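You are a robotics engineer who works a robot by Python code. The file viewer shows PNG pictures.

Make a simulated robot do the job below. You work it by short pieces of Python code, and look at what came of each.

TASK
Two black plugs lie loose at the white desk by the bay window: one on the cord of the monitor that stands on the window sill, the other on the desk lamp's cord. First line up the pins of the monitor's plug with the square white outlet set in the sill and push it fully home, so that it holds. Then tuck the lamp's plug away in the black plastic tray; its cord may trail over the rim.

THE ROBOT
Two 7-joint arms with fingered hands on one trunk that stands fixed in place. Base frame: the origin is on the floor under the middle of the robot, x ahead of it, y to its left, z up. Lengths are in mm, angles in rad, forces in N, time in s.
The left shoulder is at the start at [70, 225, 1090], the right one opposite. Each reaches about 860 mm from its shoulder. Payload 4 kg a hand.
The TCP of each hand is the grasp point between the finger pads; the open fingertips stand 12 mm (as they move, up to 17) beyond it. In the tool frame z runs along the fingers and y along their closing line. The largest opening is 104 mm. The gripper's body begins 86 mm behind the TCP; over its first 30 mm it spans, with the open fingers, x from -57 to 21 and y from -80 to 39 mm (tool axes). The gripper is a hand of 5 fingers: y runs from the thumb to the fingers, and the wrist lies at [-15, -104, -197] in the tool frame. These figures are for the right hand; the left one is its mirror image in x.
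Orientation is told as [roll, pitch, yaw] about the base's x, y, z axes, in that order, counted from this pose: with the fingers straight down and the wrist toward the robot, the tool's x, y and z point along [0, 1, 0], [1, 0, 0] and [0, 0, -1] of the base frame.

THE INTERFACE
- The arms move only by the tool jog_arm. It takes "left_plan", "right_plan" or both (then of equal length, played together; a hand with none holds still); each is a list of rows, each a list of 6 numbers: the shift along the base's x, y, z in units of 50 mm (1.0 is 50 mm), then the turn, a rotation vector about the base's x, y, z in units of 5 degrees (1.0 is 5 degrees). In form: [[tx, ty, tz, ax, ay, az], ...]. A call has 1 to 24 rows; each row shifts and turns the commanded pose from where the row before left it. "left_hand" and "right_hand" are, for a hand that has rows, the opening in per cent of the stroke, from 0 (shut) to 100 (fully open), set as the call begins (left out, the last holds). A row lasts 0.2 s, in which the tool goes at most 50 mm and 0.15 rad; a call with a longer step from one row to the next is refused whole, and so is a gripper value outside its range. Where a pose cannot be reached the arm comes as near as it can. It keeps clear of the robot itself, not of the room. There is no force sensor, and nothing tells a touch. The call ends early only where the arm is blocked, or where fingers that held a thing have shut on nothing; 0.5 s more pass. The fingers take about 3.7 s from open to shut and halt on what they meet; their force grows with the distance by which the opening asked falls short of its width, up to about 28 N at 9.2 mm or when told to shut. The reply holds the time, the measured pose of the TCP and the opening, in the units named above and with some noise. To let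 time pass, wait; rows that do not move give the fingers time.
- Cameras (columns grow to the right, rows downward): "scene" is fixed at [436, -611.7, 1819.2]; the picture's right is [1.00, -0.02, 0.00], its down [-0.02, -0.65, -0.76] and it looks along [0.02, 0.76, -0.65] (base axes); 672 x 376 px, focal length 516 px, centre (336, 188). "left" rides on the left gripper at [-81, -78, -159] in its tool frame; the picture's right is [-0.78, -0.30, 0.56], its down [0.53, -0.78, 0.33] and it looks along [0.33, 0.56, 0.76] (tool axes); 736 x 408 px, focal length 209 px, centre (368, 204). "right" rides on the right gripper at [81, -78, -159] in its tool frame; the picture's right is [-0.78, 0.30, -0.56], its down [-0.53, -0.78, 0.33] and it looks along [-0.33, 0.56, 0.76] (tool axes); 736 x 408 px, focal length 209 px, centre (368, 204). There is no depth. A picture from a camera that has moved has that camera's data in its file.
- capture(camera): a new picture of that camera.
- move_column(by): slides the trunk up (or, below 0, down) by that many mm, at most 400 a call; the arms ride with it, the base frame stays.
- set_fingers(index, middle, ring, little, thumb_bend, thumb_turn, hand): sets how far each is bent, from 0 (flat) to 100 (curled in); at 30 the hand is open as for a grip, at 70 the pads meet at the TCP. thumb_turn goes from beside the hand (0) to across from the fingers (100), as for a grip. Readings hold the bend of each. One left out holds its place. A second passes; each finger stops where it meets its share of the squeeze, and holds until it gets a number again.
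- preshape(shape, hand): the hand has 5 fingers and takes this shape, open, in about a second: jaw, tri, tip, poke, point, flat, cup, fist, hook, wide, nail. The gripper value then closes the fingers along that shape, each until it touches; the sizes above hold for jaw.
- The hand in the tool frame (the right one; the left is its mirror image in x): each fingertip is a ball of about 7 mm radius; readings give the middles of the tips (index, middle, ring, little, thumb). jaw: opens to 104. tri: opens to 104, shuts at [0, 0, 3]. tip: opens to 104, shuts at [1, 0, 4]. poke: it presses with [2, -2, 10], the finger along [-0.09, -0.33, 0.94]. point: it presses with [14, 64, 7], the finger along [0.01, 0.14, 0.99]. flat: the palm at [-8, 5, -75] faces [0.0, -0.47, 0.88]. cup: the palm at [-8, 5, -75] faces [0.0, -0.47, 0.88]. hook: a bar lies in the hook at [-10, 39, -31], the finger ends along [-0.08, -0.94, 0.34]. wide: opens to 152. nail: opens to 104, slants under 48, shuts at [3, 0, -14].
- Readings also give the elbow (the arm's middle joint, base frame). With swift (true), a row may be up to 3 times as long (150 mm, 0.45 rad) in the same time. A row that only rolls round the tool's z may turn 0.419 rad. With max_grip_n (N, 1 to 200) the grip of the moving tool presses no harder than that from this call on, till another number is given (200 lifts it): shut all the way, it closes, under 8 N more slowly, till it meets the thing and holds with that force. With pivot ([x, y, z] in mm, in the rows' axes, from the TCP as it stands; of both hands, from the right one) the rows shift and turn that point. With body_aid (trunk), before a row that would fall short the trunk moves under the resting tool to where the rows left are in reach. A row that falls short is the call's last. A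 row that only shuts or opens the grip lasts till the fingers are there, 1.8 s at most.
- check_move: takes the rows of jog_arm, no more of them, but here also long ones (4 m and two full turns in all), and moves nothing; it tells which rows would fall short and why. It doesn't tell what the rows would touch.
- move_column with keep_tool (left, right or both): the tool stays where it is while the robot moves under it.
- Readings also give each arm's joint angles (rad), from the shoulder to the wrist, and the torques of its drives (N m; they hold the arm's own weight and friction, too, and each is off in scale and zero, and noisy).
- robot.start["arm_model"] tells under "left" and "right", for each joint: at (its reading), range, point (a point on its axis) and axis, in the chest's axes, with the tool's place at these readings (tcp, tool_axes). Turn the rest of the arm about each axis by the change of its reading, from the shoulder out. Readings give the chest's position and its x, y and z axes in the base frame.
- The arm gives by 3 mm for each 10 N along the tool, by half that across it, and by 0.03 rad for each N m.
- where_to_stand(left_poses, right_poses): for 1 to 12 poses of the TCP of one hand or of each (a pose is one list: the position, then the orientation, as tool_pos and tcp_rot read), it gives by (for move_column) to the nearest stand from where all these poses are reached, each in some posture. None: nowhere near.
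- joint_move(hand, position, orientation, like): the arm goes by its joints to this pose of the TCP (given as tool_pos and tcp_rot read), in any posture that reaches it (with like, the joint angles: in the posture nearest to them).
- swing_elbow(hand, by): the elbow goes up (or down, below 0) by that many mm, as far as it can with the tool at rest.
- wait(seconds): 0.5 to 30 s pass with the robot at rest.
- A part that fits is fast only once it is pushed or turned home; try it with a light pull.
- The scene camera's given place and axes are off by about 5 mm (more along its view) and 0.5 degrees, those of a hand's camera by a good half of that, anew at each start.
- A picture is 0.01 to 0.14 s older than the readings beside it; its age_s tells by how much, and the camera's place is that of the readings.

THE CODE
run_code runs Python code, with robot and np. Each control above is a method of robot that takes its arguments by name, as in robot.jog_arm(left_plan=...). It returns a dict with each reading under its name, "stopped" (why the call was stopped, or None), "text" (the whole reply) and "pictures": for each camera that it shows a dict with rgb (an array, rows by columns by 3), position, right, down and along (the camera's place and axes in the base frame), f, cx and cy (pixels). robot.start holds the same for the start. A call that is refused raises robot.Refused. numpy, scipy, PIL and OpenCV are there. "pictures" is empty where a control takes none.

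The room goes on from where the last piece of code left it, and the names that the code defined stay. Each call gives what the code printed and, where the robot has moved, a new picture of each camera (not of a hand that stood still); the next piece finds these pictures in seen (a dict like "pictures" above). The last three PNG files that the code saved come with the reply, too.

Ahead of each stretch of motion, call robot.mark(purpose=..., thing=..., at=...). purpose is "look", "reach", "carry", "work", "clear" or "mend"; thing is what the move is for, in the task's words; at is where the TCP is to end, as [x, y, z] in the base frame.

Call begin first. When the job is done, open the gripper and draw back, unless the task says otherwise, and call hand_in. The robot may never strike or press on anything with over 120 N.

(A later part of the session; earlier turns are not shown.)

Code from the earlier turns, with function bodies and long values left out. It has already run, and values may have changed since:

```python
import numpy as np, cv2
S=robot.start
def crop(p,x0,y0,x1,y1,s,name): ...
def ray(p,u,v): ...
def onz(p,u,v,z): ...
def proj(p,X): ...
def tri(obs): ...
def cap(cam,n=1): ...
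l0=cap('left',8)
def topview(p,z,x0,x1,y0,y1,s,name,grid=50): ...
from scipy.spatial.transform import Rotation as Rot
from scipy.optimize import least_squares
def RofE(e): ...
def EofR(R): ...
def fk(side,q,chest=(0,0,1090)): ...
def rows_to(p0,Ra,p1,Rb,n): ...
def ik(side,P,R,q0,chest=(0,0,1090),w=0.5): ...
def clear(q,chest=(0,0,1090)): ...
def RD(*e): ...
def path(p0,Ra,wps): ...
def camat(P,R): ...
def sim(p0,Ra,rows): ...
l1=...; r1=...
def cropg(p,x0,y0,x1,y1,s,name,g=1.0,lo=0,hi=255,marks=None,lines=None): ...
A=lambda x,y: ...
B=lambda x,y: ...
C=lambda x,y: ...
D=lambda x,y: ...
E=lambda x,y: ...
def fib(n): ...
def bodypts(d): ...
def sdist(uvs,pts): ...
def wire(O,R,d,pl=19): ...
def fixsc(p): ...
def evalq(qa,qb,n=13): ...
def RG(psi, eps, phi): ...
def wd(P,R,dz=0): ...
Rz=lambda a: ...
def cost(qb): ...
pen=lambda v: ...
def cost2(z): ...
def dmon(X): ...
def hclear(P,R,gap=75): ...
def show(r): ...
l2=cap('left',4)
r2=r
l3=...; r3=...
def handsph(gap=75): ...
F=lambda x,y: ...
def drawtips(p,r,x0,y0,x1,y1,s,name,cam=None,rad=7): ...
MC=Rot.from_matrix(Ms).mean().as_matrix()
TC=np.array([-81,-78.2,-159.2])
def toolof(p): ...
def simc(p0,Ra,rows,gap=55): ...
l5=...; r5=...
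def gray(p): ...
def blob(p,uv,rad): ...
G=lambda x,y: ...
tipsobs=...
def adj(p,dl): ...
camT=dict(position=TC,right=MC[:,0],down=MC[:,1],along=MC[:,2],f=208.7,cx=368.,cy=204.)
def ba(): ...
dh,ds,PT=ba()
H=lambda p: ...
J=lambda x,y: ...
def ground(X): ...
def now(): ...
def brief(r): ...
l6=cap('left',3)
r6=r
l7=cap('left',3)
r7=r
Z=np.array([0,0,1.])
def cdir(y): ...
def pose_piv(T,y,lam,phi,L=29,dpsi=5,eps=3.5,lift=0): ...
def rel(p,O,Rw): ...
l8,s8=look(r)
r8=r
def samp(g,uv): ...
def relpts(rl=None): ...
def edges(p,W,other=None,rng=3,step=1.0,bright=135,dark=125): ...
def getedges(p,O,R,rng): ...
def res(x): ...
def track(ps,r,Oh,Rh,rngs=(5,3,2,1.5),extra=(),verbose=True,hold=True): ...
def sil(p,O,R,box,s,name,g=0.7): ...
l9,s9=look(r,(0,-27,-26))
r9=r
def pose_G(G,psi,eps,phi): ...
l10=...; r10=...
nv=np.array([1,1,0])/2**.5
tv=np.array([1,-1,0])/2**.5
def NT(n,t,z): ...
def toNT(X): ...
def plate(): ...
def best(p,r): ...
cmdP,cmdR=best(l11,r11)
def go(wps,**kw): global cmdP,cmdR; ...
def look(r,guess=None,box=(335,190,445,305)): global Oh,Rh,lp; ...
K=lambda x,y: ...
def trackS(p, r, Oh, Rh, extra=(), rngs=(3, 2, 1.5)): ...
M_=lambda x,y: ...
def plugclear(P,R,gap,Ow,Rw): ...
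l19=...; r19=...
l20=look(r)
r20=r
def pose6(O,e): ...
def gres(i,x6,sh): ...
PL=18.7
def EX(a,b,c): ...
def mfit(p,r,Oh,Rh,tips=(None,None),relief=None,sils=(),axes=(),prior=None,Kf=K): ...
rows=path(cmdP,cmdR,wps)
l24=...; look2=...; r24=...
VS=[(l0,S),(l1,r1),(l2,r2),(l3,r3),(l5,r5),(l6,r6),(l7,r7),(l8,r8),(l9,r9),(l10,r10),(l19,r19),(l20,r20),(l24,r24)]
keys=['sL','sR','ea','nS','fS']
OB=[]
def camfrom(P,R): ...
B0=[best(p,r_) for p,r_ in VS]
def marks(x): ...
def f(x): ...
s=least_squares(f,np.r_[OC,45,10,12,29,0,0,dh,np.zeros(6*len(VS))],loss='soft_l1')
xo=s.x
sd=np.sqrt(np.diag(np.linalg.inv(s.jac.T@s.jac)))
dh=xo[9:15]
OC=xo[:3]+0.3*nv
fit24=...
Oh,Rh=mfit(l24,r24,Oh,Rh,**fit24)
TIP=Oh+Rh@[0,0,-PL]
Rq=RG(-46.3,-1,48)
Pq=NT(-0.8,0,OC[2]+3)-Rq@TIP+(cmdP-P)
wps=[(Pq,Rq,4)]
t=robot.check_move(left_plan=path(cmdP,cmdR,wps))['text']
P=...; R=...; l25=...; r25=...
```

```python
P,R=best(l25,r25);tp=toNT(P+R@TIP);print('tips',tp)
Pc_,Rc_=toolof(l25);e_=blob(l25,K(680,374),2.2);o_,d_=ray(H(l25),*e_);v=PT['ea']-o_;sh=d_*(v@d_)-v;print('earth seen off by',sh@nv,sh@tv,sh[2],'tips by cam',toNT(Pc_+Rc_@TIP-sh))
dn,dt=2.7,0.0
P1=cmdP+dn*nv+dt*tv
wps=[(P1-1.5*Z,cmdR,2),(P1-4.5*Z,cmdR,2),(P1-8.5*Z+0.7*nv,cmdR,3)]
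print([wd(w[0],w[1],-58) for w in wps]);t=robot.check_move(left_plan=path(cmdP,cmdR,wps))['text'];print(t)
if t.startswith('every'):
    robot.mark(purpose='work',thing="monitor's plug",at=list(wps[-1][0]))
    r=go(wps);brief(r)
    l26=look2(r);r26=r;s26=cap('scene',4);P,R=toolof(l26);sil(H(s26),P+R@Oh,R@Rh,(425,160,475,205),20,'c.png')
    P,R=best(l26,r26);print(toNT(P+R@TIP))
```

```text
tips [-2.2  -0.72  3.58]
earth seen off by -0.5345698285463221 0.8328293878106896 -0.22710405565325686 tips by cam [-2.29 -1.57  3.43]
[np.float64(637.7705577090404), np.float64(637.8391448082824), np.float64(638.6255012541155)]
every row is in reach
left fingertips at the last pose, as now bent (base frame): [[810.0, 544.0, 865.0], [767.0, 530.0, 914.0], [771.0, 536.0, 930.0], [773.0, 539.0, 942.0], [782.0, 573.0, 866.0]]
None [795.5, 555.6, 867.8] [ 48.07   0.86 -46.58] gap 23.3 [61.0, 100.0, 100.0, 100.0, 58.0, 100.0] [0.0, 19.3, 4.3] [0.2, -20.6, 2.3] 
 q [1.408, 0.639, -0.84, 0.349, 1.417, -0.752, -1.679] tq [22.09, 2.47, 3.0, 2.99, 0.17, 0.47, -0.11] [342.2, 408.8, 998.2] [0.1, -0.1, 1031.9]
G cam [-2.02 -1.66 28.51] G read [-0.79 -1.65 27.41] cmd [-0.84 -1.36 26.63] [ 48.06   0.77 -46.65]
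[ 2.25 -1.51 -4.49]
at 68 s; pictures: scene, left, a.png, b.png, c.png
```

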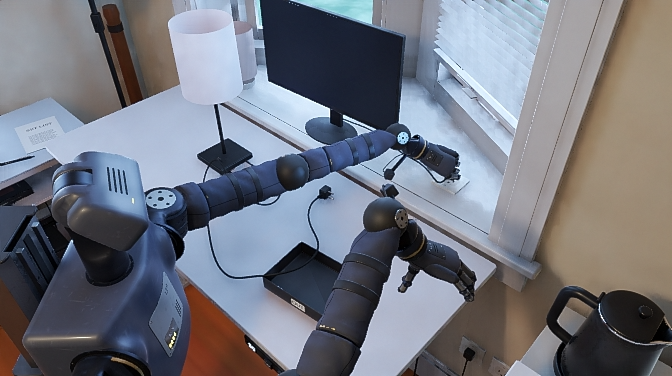

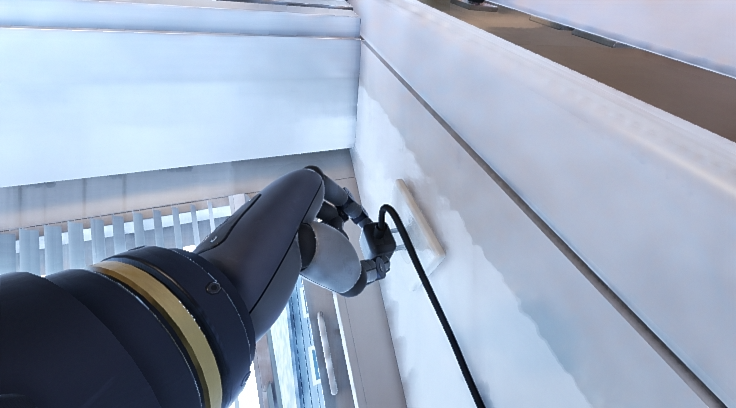

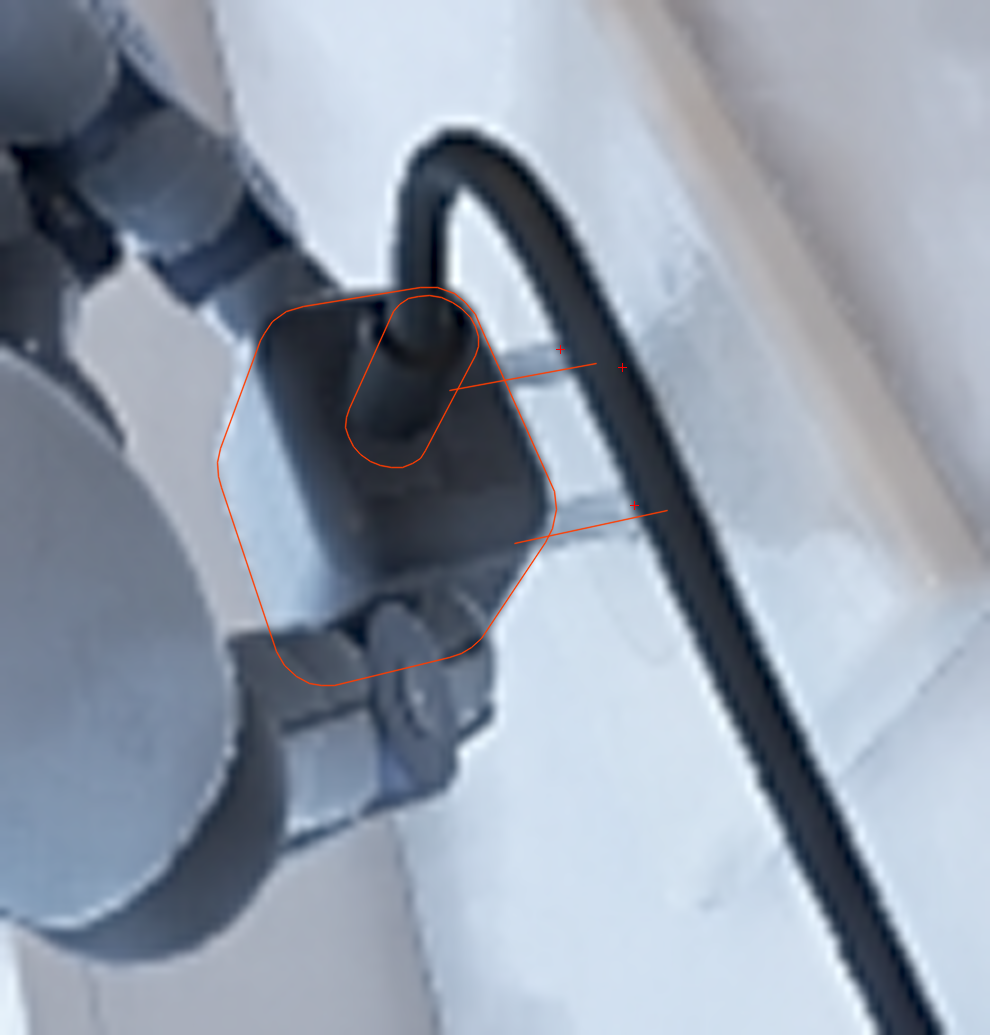

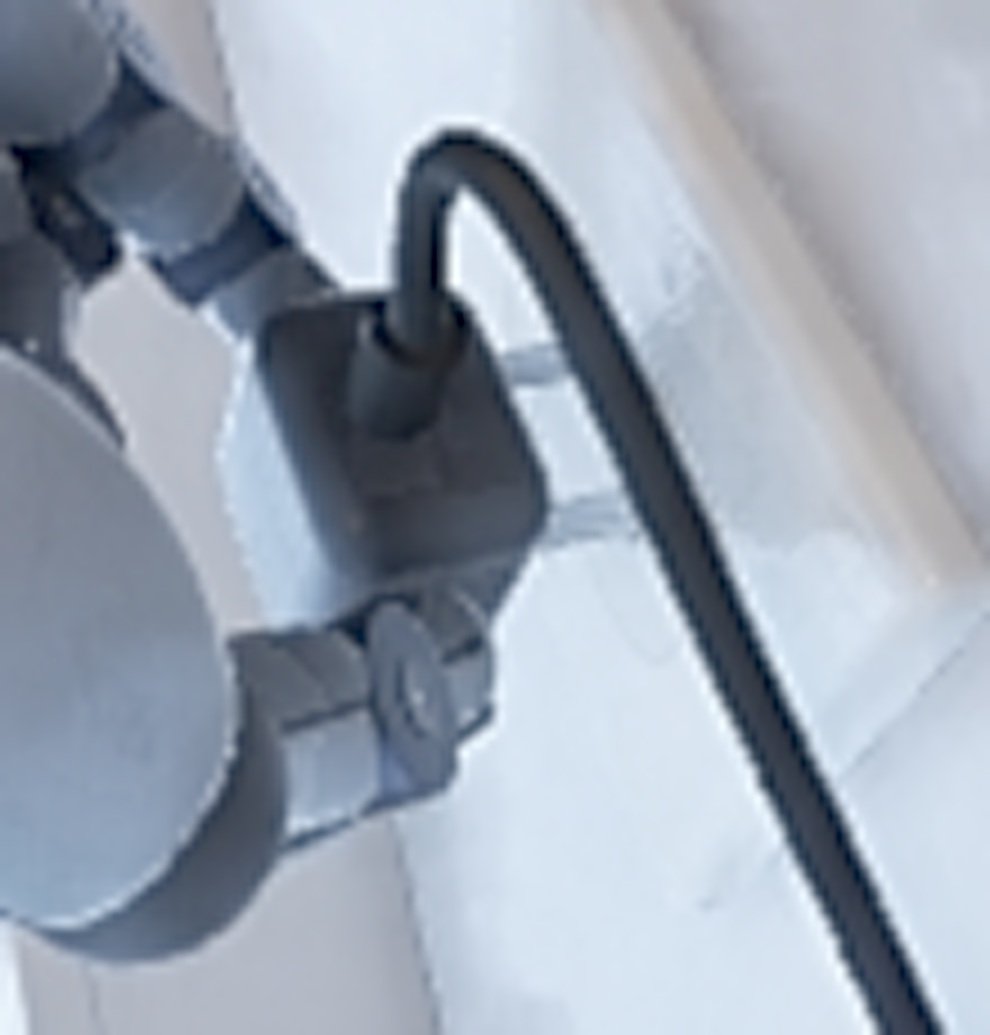

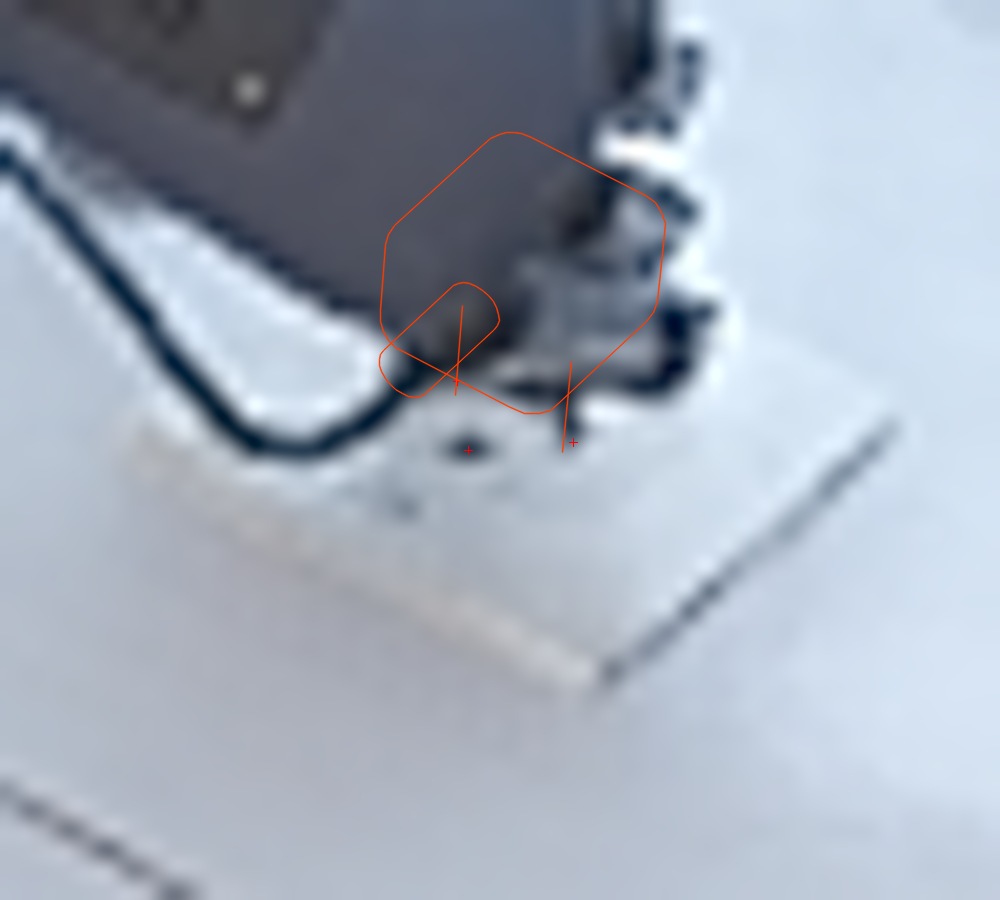

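```python
wps=[pose_G(NT(0.3,-0.6,OC[2]+19),-46.2,-0.8,50)+(4,)]
print([wd(w[0],w[1],-58) for w in wps]);t=robot.check_move(left_plan=path(cmdP,cmdR,wps))['text'];print(t)
if t.startswith('every'):
    robot.mark(purpose='work',thing="monitor's plug",at=list(wps[-1][0]))
    r=go(wps);brief(r)
    l27=look2(r);r27=r
    P,R=best(l27,r27);print(toNT(P+R@TIP))
```

```text
[np.float64(635.3884872835248)]
every row is in reach
left fingertips at the last pose, as now bent (base frame): [[812.0, 544.0, 857.0], [767.0, 530.0, 905.0], [770.0, 535.0, 921.0], [772.0, 538.0, 933.0], [783.0, 572.0, 859.0]]
None [796.0, 555.2, 867.0] [ 50.02   0.29 -46.18] gap 23.3 [61.0, 100.0, 100.0, 100.0, 58.0, 100.0] [0.0, 19.3, 4.3] [1.2, -20.7, 1.6] 
 q [1.361, 0.668, -0.841, 0.435, 1.405, -0.705, -1.634] tq [16.88, 2.6, 2.32, 1.72, 0.06, -0.13, -0.06] [334.3, 419.3, 989.1] [-0.9, -0.9, 1031.5]
G cam [-1.11  0.17 25.69] G read [-0.67 -1.01 26.67] cmd [ 0.3 -0.6 19. ] [ 49.84   0.24 -46.2 ]
[ 3.83  0.04 -6.12]
at 69 s; pictures: scene, a.png, b.png
```

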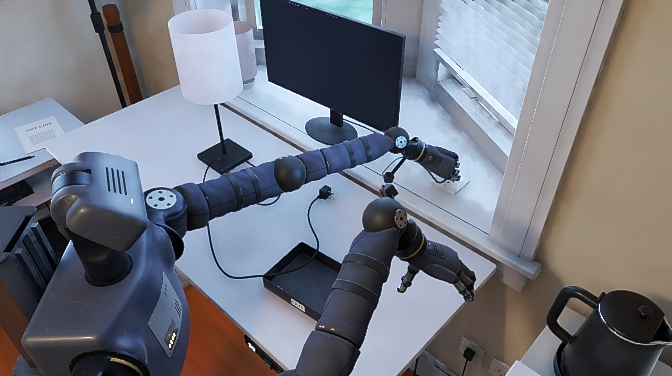

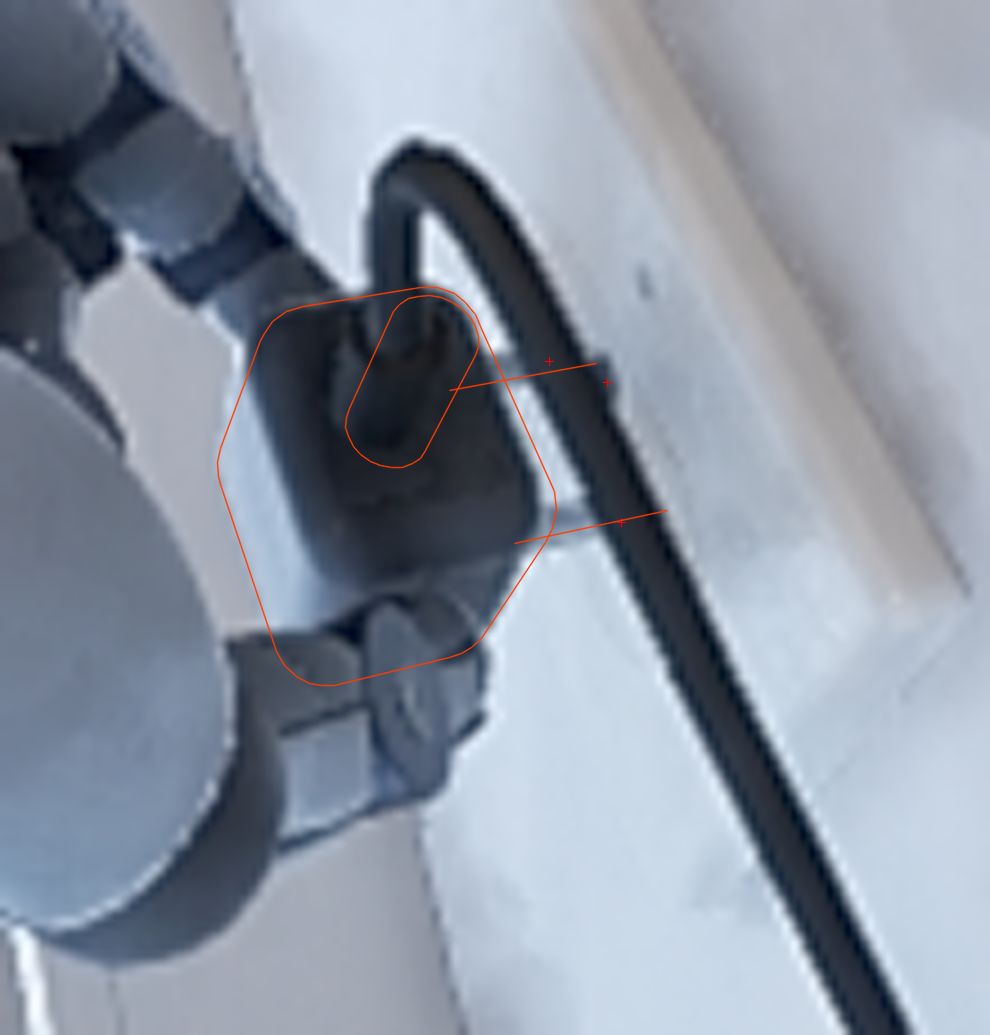

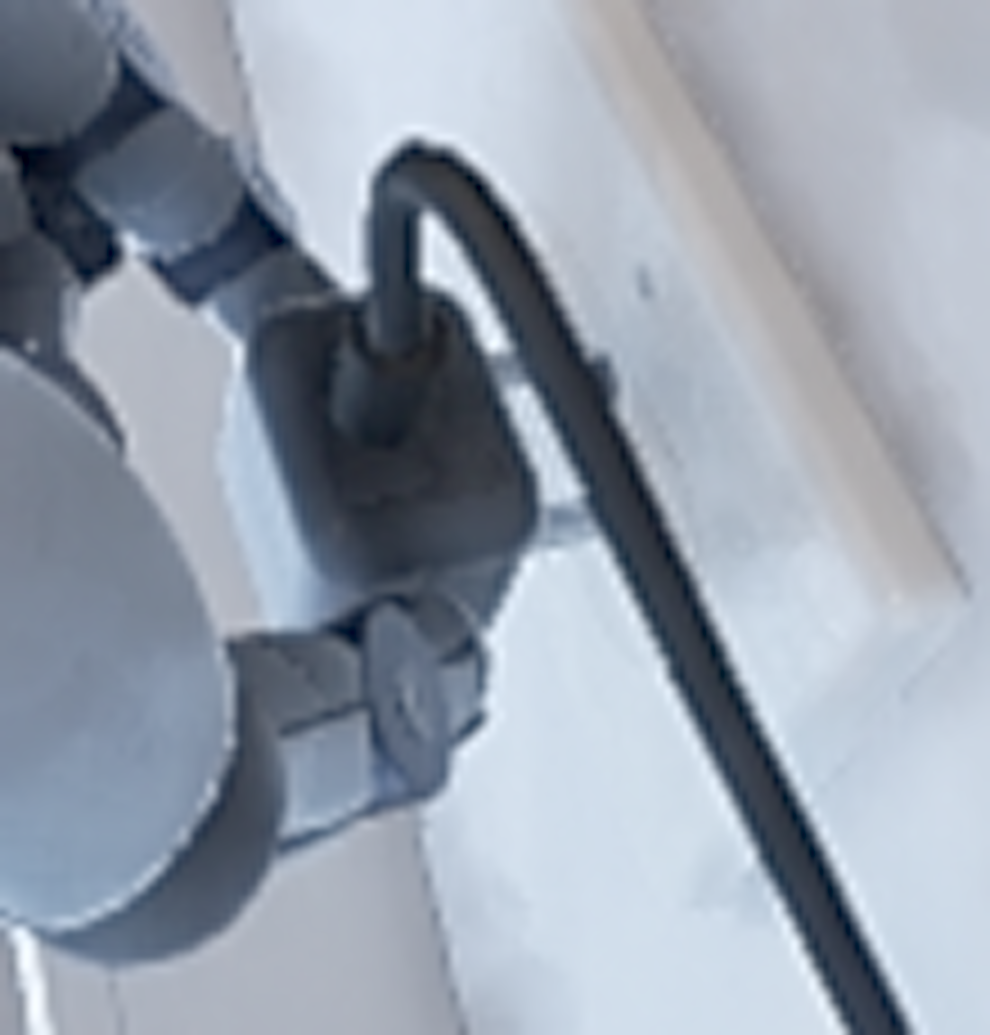

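```python
Oh,Rh=mfit(l27,r27,Oh,Rh,relief=(398,320),sils=[(250,335),(275,308),(330,293),(220,460),(232,380),(240,560),(262,620),(540,510),(528,555),(485,355),(515,430),(500,605),(440,290)],axes=[(1,(505,368)),(-1,(550,528)),(-1,(585,520))],prior=np.array([-.4,0,13.8]))
P,R=toolof(l27);sil(H(l27),P+R@Oh,R@Rh,(335,190,445,305),9,'a.png')
def force(r,rref):
    q=np.array(r['left_joint angles']);p0=fk('left',q)[0];Jm=np.array([(fk('left',q+1e-5*np.eye(7)[i])[0]-p0)/1e-5/1000 for i in range(7)])
    dtq=np.array(r['left_joint torques'])-rref;w=1/np.array([1,1,1,.6,.15,.2,.1])
    Fv=np.linalg.lstsq(np.r_[Jm*w[:,None],np.eye(3)/15],np.r_[dtq*w,0,0,0],rcond=None)[0];return np.array([Fv@nv,Fv@tv,Fv[2]])
TQ0=(np.array(r25['left_joint torques'])+r24['left_joint torques'])/2
print(force(r26,TQ0),force(r27,TQ0))
```

```text
res [ 1.74 -0.14  0.19 -0.96 -0.19  0.54 -0.31  0.55  1.03  0.54  0.21  1.51
  0.56 -0.17  0.46 -0.43  0.42  0.48 -1.99  0.39  0.39] sd [0.49 0.43 0.84] [0.99 0.96 1.28]
plug O [-0.57  0.53 12.48] side,lean,yaw [   0.08    4.6  -132.6 ] tips [array([ 0.53, -9.  , -6.18]), array([ 1.33,  9.98, -6.15])] index,thumb [ 0.19 20.84 12.6 ] [ -1.26 -19.15  15.37]
[ 1.01  1.11 -3.85] [  3.86   2.62 -10.43]
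at 69 s; pictures: a.png
```

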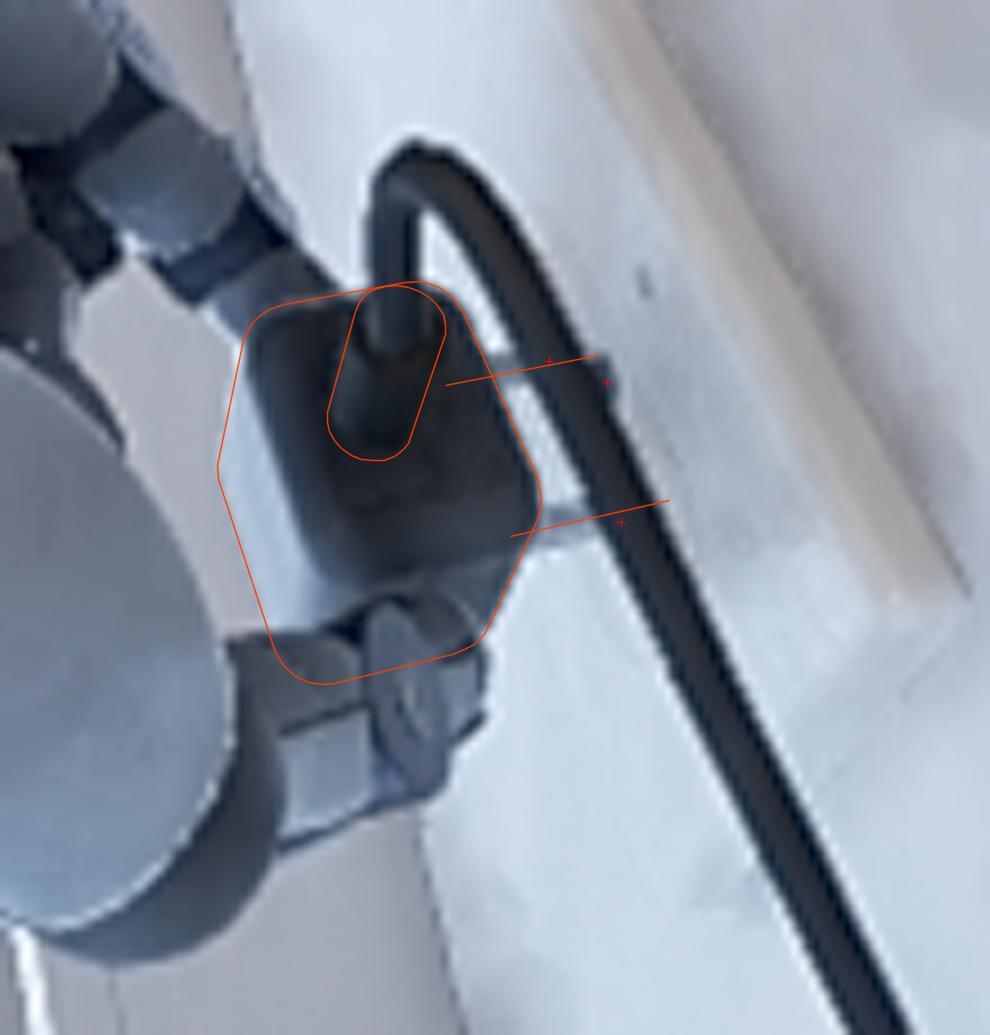

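```python
wps=[pose_G(NT(1.8,-0.5,OC[2]+9),-47,-0.8,51)+(6,)]
print([wd(w[0],w[1],-58) for w in wps]);t=robot.check_move(left_plan=path(cmdP,cmdR,wps))['text'];print(t)
if t.startswith('every'):
    robot.mark(purpose='work',thing="monitor's plug",at=list(wps[-1][0]))
    r=go(wps);brief(r);print(force(r,TQ0))
    l28=look2(r);r28=r
    P,R=best(l28,r28);print(toNT(P+R@Oh))
```

```text
[np.float64(636.1307104245451)]
every row is in reach
left fingertips at the last pose, as now bent (base frame): [[813.0, 545.0, 847.0], [768.0, 531.0, 894.0], [770.0, 536.0, 910.0], [772.0, 539.0, 923.0], [785.0, 574.0, 849.0]]
None [797.2, 555.1, 860.1] [ 51.45   0.4  -46.81] gap 23.5 [61.0, 100.0, 100.0, 100.0, 58.0, 100.0] [0.0, 19.3, 4.3] [1.2, -20.7, 1.6] 
 q [1.339, 0.667, -0.82, 0.431, 1.421, -0.681, -1.684] tq [13.38, 2.77, 1.05, 1.3, -0.08, -0.55, 0.05] [333.9, 416.0, 983.4] [-2.1, -1.7, 1032.2]
[  4.95   3.28 -14.43]
G cam [-0.83  0.49 18.01] G read [ 0.19 -0.06 19.85] cmd [ 1.8 -0.5  9. ] [ 51.37   0.38 -46.88]
[0.57 0.55 5.74]
at 71 s; pictures: scene, left, a.png, b.png
```

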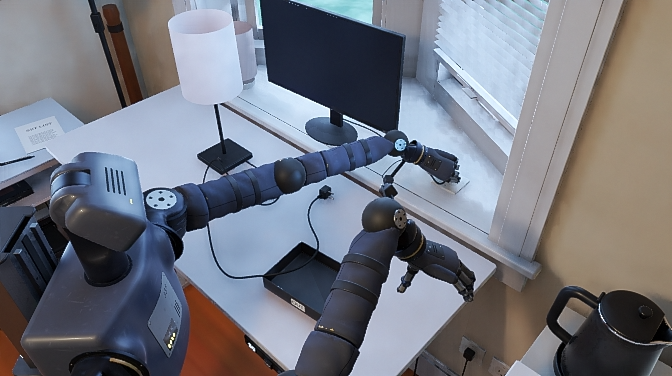

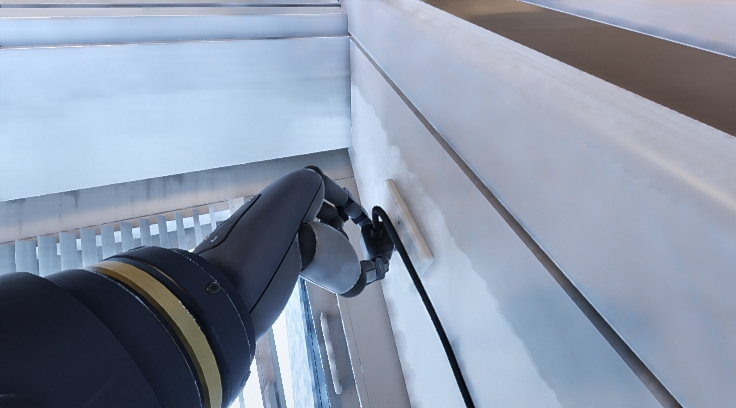

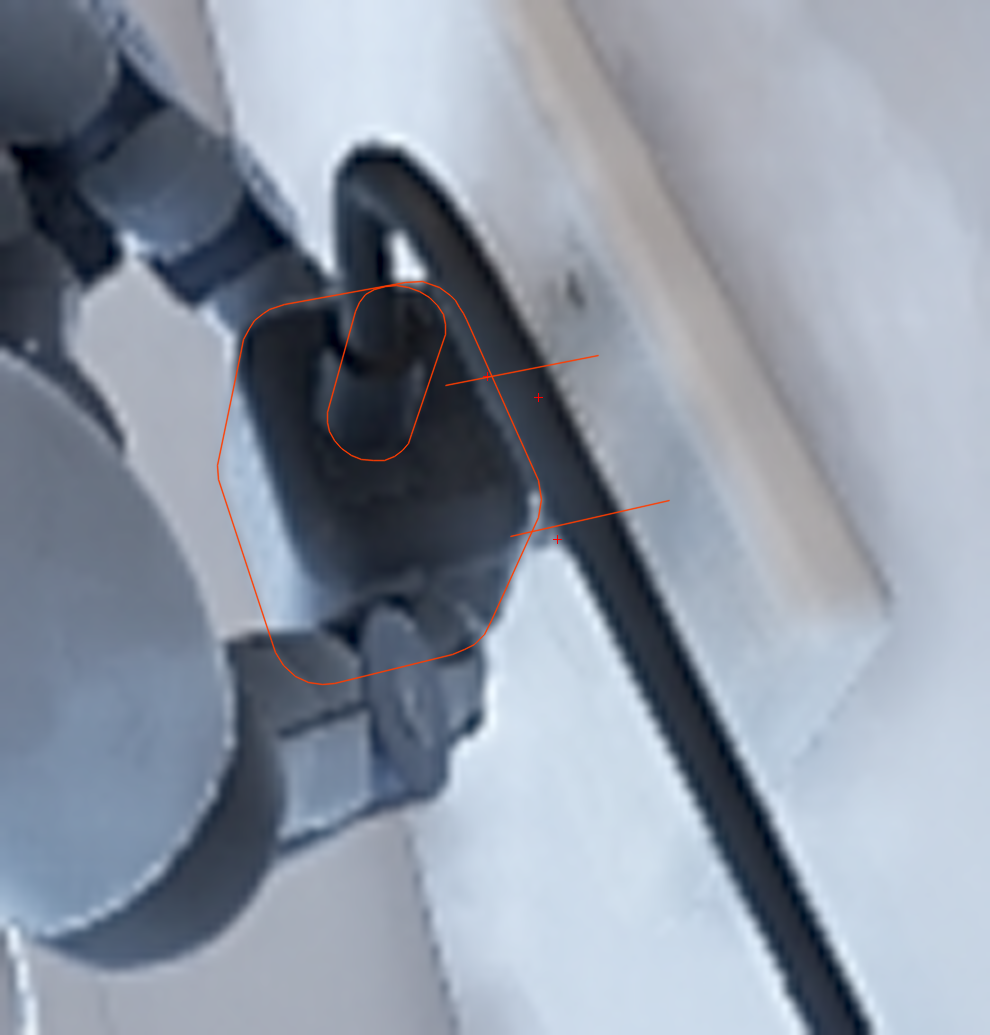

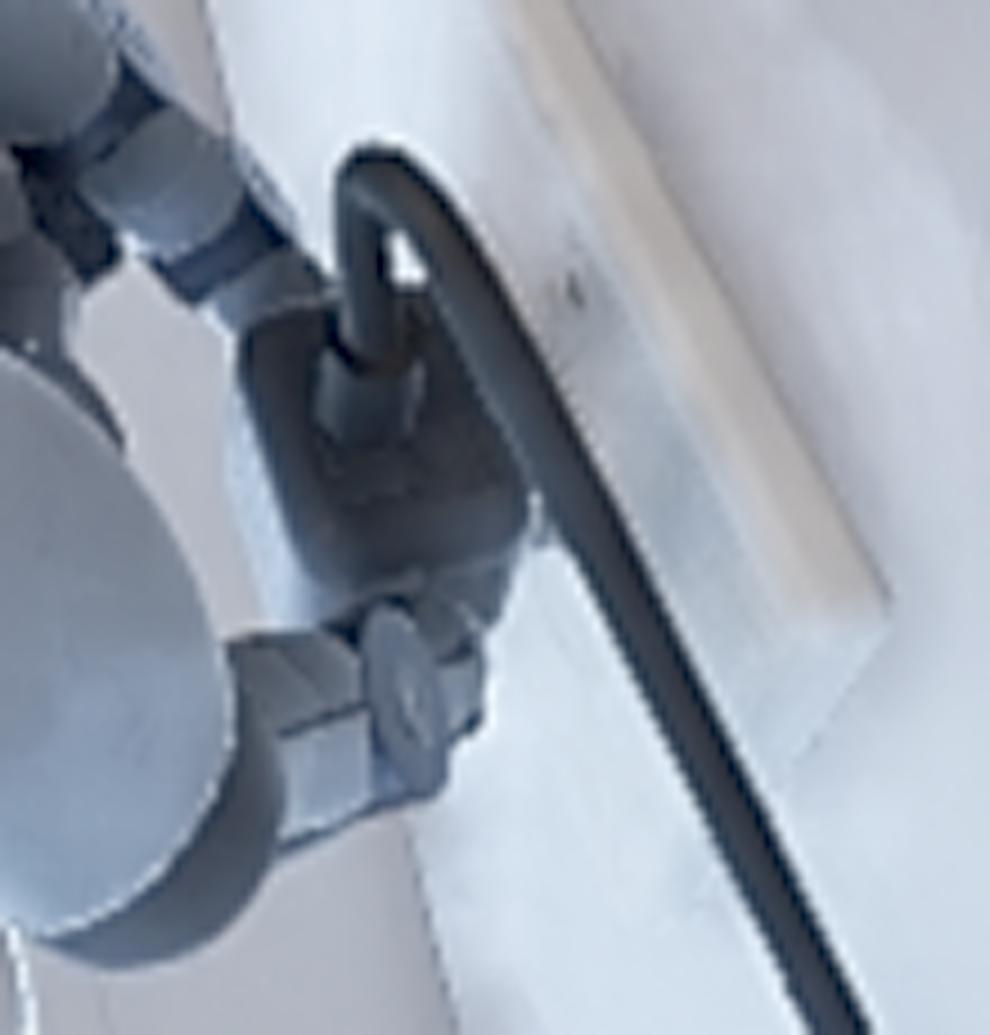

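```python
wps=[pose_G(NT(2.2,-0.5,OC[2]-6),-47,-0.8,52)+(8,)]
print([wd(w[0],w[1],-58) for w in wps]);t=robot.check_move(left_plan=path(cmdP,cmdR,wps))['text'];print(t)
if t.startswith('every'):
    robot.mark(purpose='work',thing="monitor's plug",at=[797,555,853])
    r=go(wps);brief(r);print(force(r,TQ0))
    l29=look2(r);r29=r
    P,R=best(l29,r29);print(toNT(P+R@Oh))
```

```text
[np.float64(635.7000879366464)]
every row is in reach
left fingertips at the last pose, as now bent (base frame): [[813.0, 545.0, 832.0], [767.0, 530.0, 878.0], [770.0, 535.0, 894.0], [772.0, 538.0, 907.0], [785.0, 574.0, 834.0]]
None [797.5, 555.3, 853.2] [ 52.88   0.   -46.93] gap 23.5 [61.0, 100.0, 100.0, 100.0, 58.0, 100.0] [0.0, 19.3, 4.3] [1.8, -21.6, 2.0] 
 q [1.311, 0.663, -0.801, 0.433, 1.435, -0.644, -1.717] tq [4.5, 0.41, -0.72, -2.3, -0.19, -2.0, 0.17] [332.8, 415.4, 973.1] [-3.6, -2.8, 1031.7]
[  9.63   7.03 -27.69]
G cam [ 0.74 -0.63 11.03] G read [ 0.59  0.02 13.  ] cmd [ 2.2 -0.5 -6. ] [ 52.69  -0.   -46.9 ]
[ 1.87  0.13 -1.15]
at 73 s; pictures: scene, left, a.png, b.png
```

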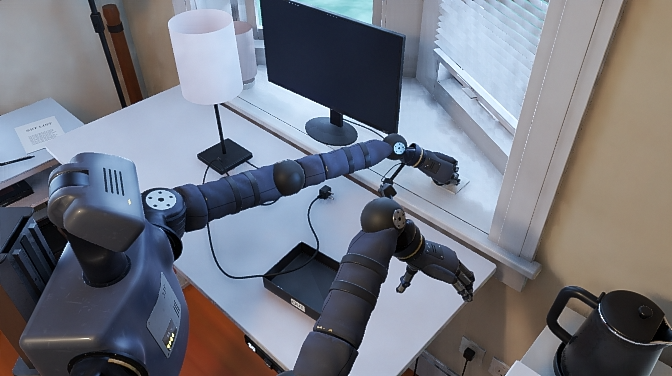

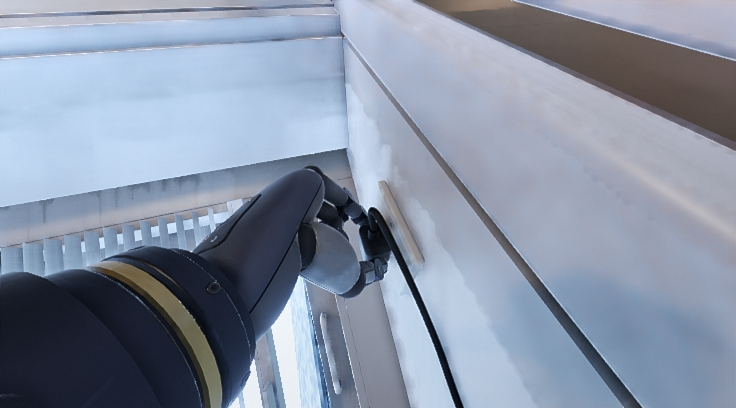

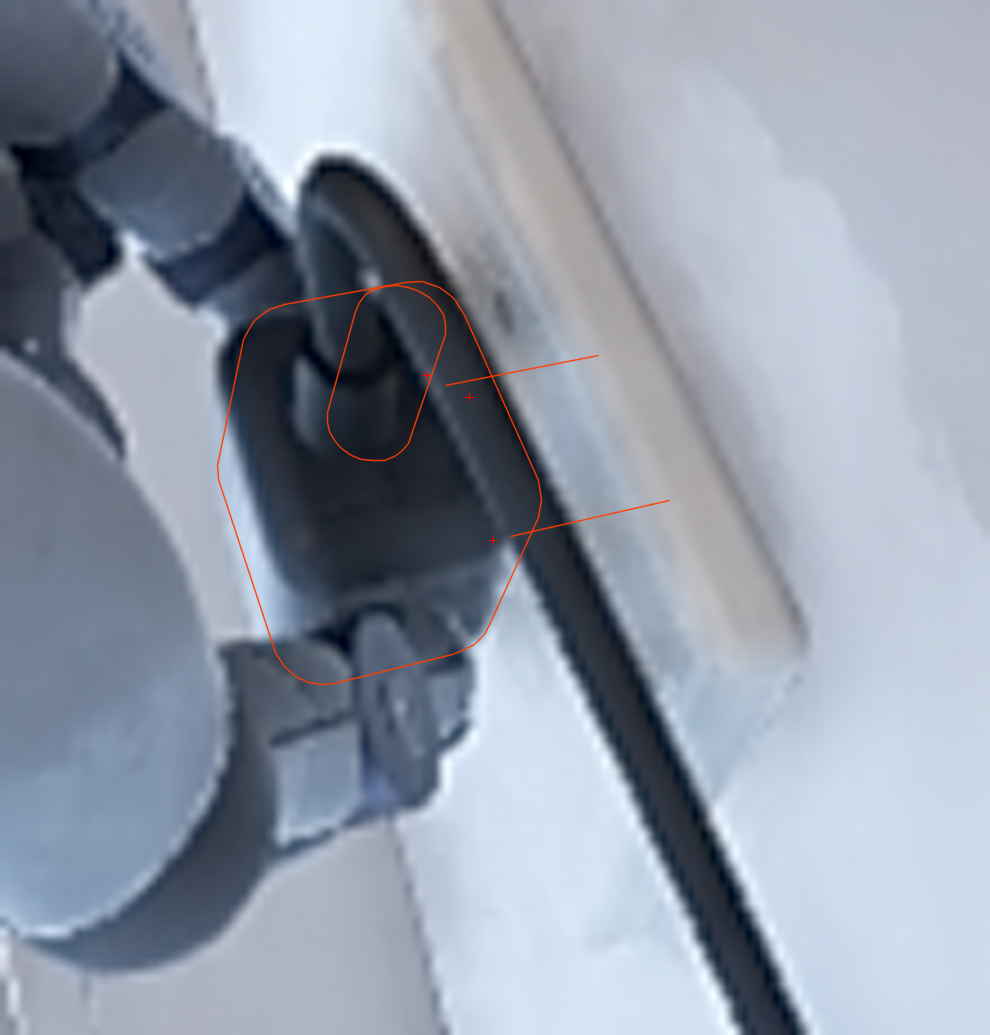

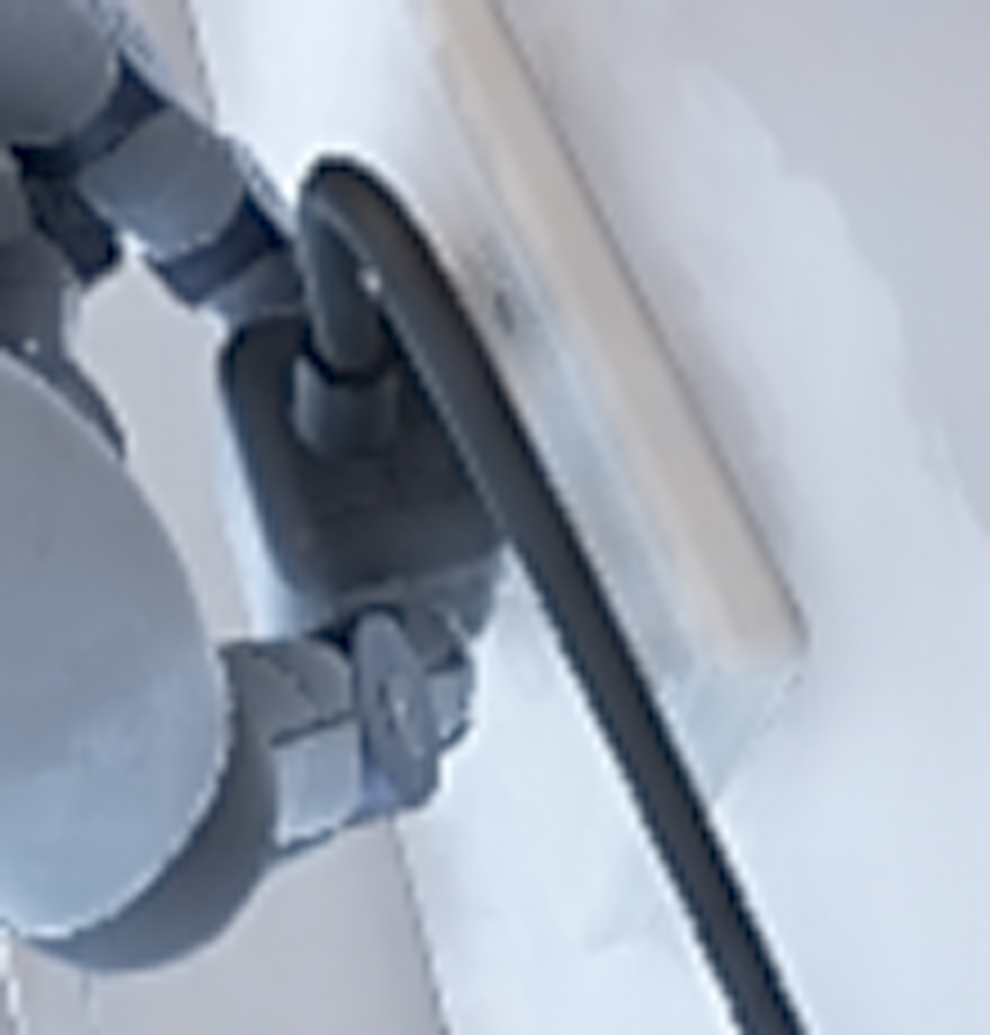

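```python
Oh,Rh=mfit(l29,r29,Oh,Rh,relief=(348,343),sils=[(222,355),(250,325),(218,460),(232,560),(252,625),(503,550),(490,610)],prior=np.array([-.4,0,13.3]))
P,R=toolof(l29);Rhome=Rot.from_euler('z',-135,degrees=True).as_matrix()
sil(H(l29),OC,Rhome,(335,190,445,305),9,'c.png')
def gapz(p,uv,Oh):
    P,R=toolof(p);e_=blob(p,uv,2.2);o_,d_=ray(H(p),*e_);v=PT['nS']-o_;sh=d_*(v@d_)-v;return toNT(P+R@Oh-sh)
g=gapz(l29,K(505,312),Oh);print('pin face against the plate',g)
if g[2]<1.3:
    wps=[pose_G(NT(0.6,-0.3,OC[2]+13.5),-46.6,-0.5,52)+(4,),pose_G(NT(0.4,-0.3,OC[2]+17.5),-46.6,-0.5,52)+(3,)]
    robot.mark(purpose='work',thing="monitor's plug",at=list(wps[-1][0]))
    r=go(wps);brief(r);print(force(r,TQ0))
    l30=look2(r);r30=r;sil(H(l30),OC,Rhome,(335,190,445,305),9,'a.png')
```

```text
res [ 1.38  1.2  -0.84 -0.31 -0.23 -0.16  0.92  0.25  0.08  0.43  0.24 -0.07] sd [0.73 0.97 1.26] [2.13 0.85 1.5 ]
plug O [ 2.05 -1.13 -0.47] side,lean,yaw [  -2.74    1.32 -132.82] tips [array([  2.08, -11.53, -18.69]), array([  2.82,   7.44, -19.59])] index,thumb [ 1.92 21.1  12.05] [ -0.32 -19.84  12.87]
pin face against the plate [1.65 0.32 0.76]
None [798.8, 555.1, 855.8] [ 51.74   0.74 -46.81] gap 23.7 [61.0, 100.0, 100.0, 100.0, 58.0, 100.0] [0.0, 19.3, 4.3] [-0.3, -20.6, 2.3] 
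 q [1.316, 0.686, -0.82, 0.485, 1.389, -0.674, -1.641] tq [27.61, 5.87, 5.46, 5.28, 0.15, 1.75, -0.21] [328.6, 424.0, 978.1] [0.3, 1.5, 1030.9]
[-0.64 -2.13  5.69]
G cam [ 0.58  0.06 14.84] G read [ 1.34  1.05 15.58] cmd [ 0.4 -0.3 17.5] [ 51.78   0.81 -46.77]
at 75 s; pictures: scene, right, left, c.png, b.png, a.png
```

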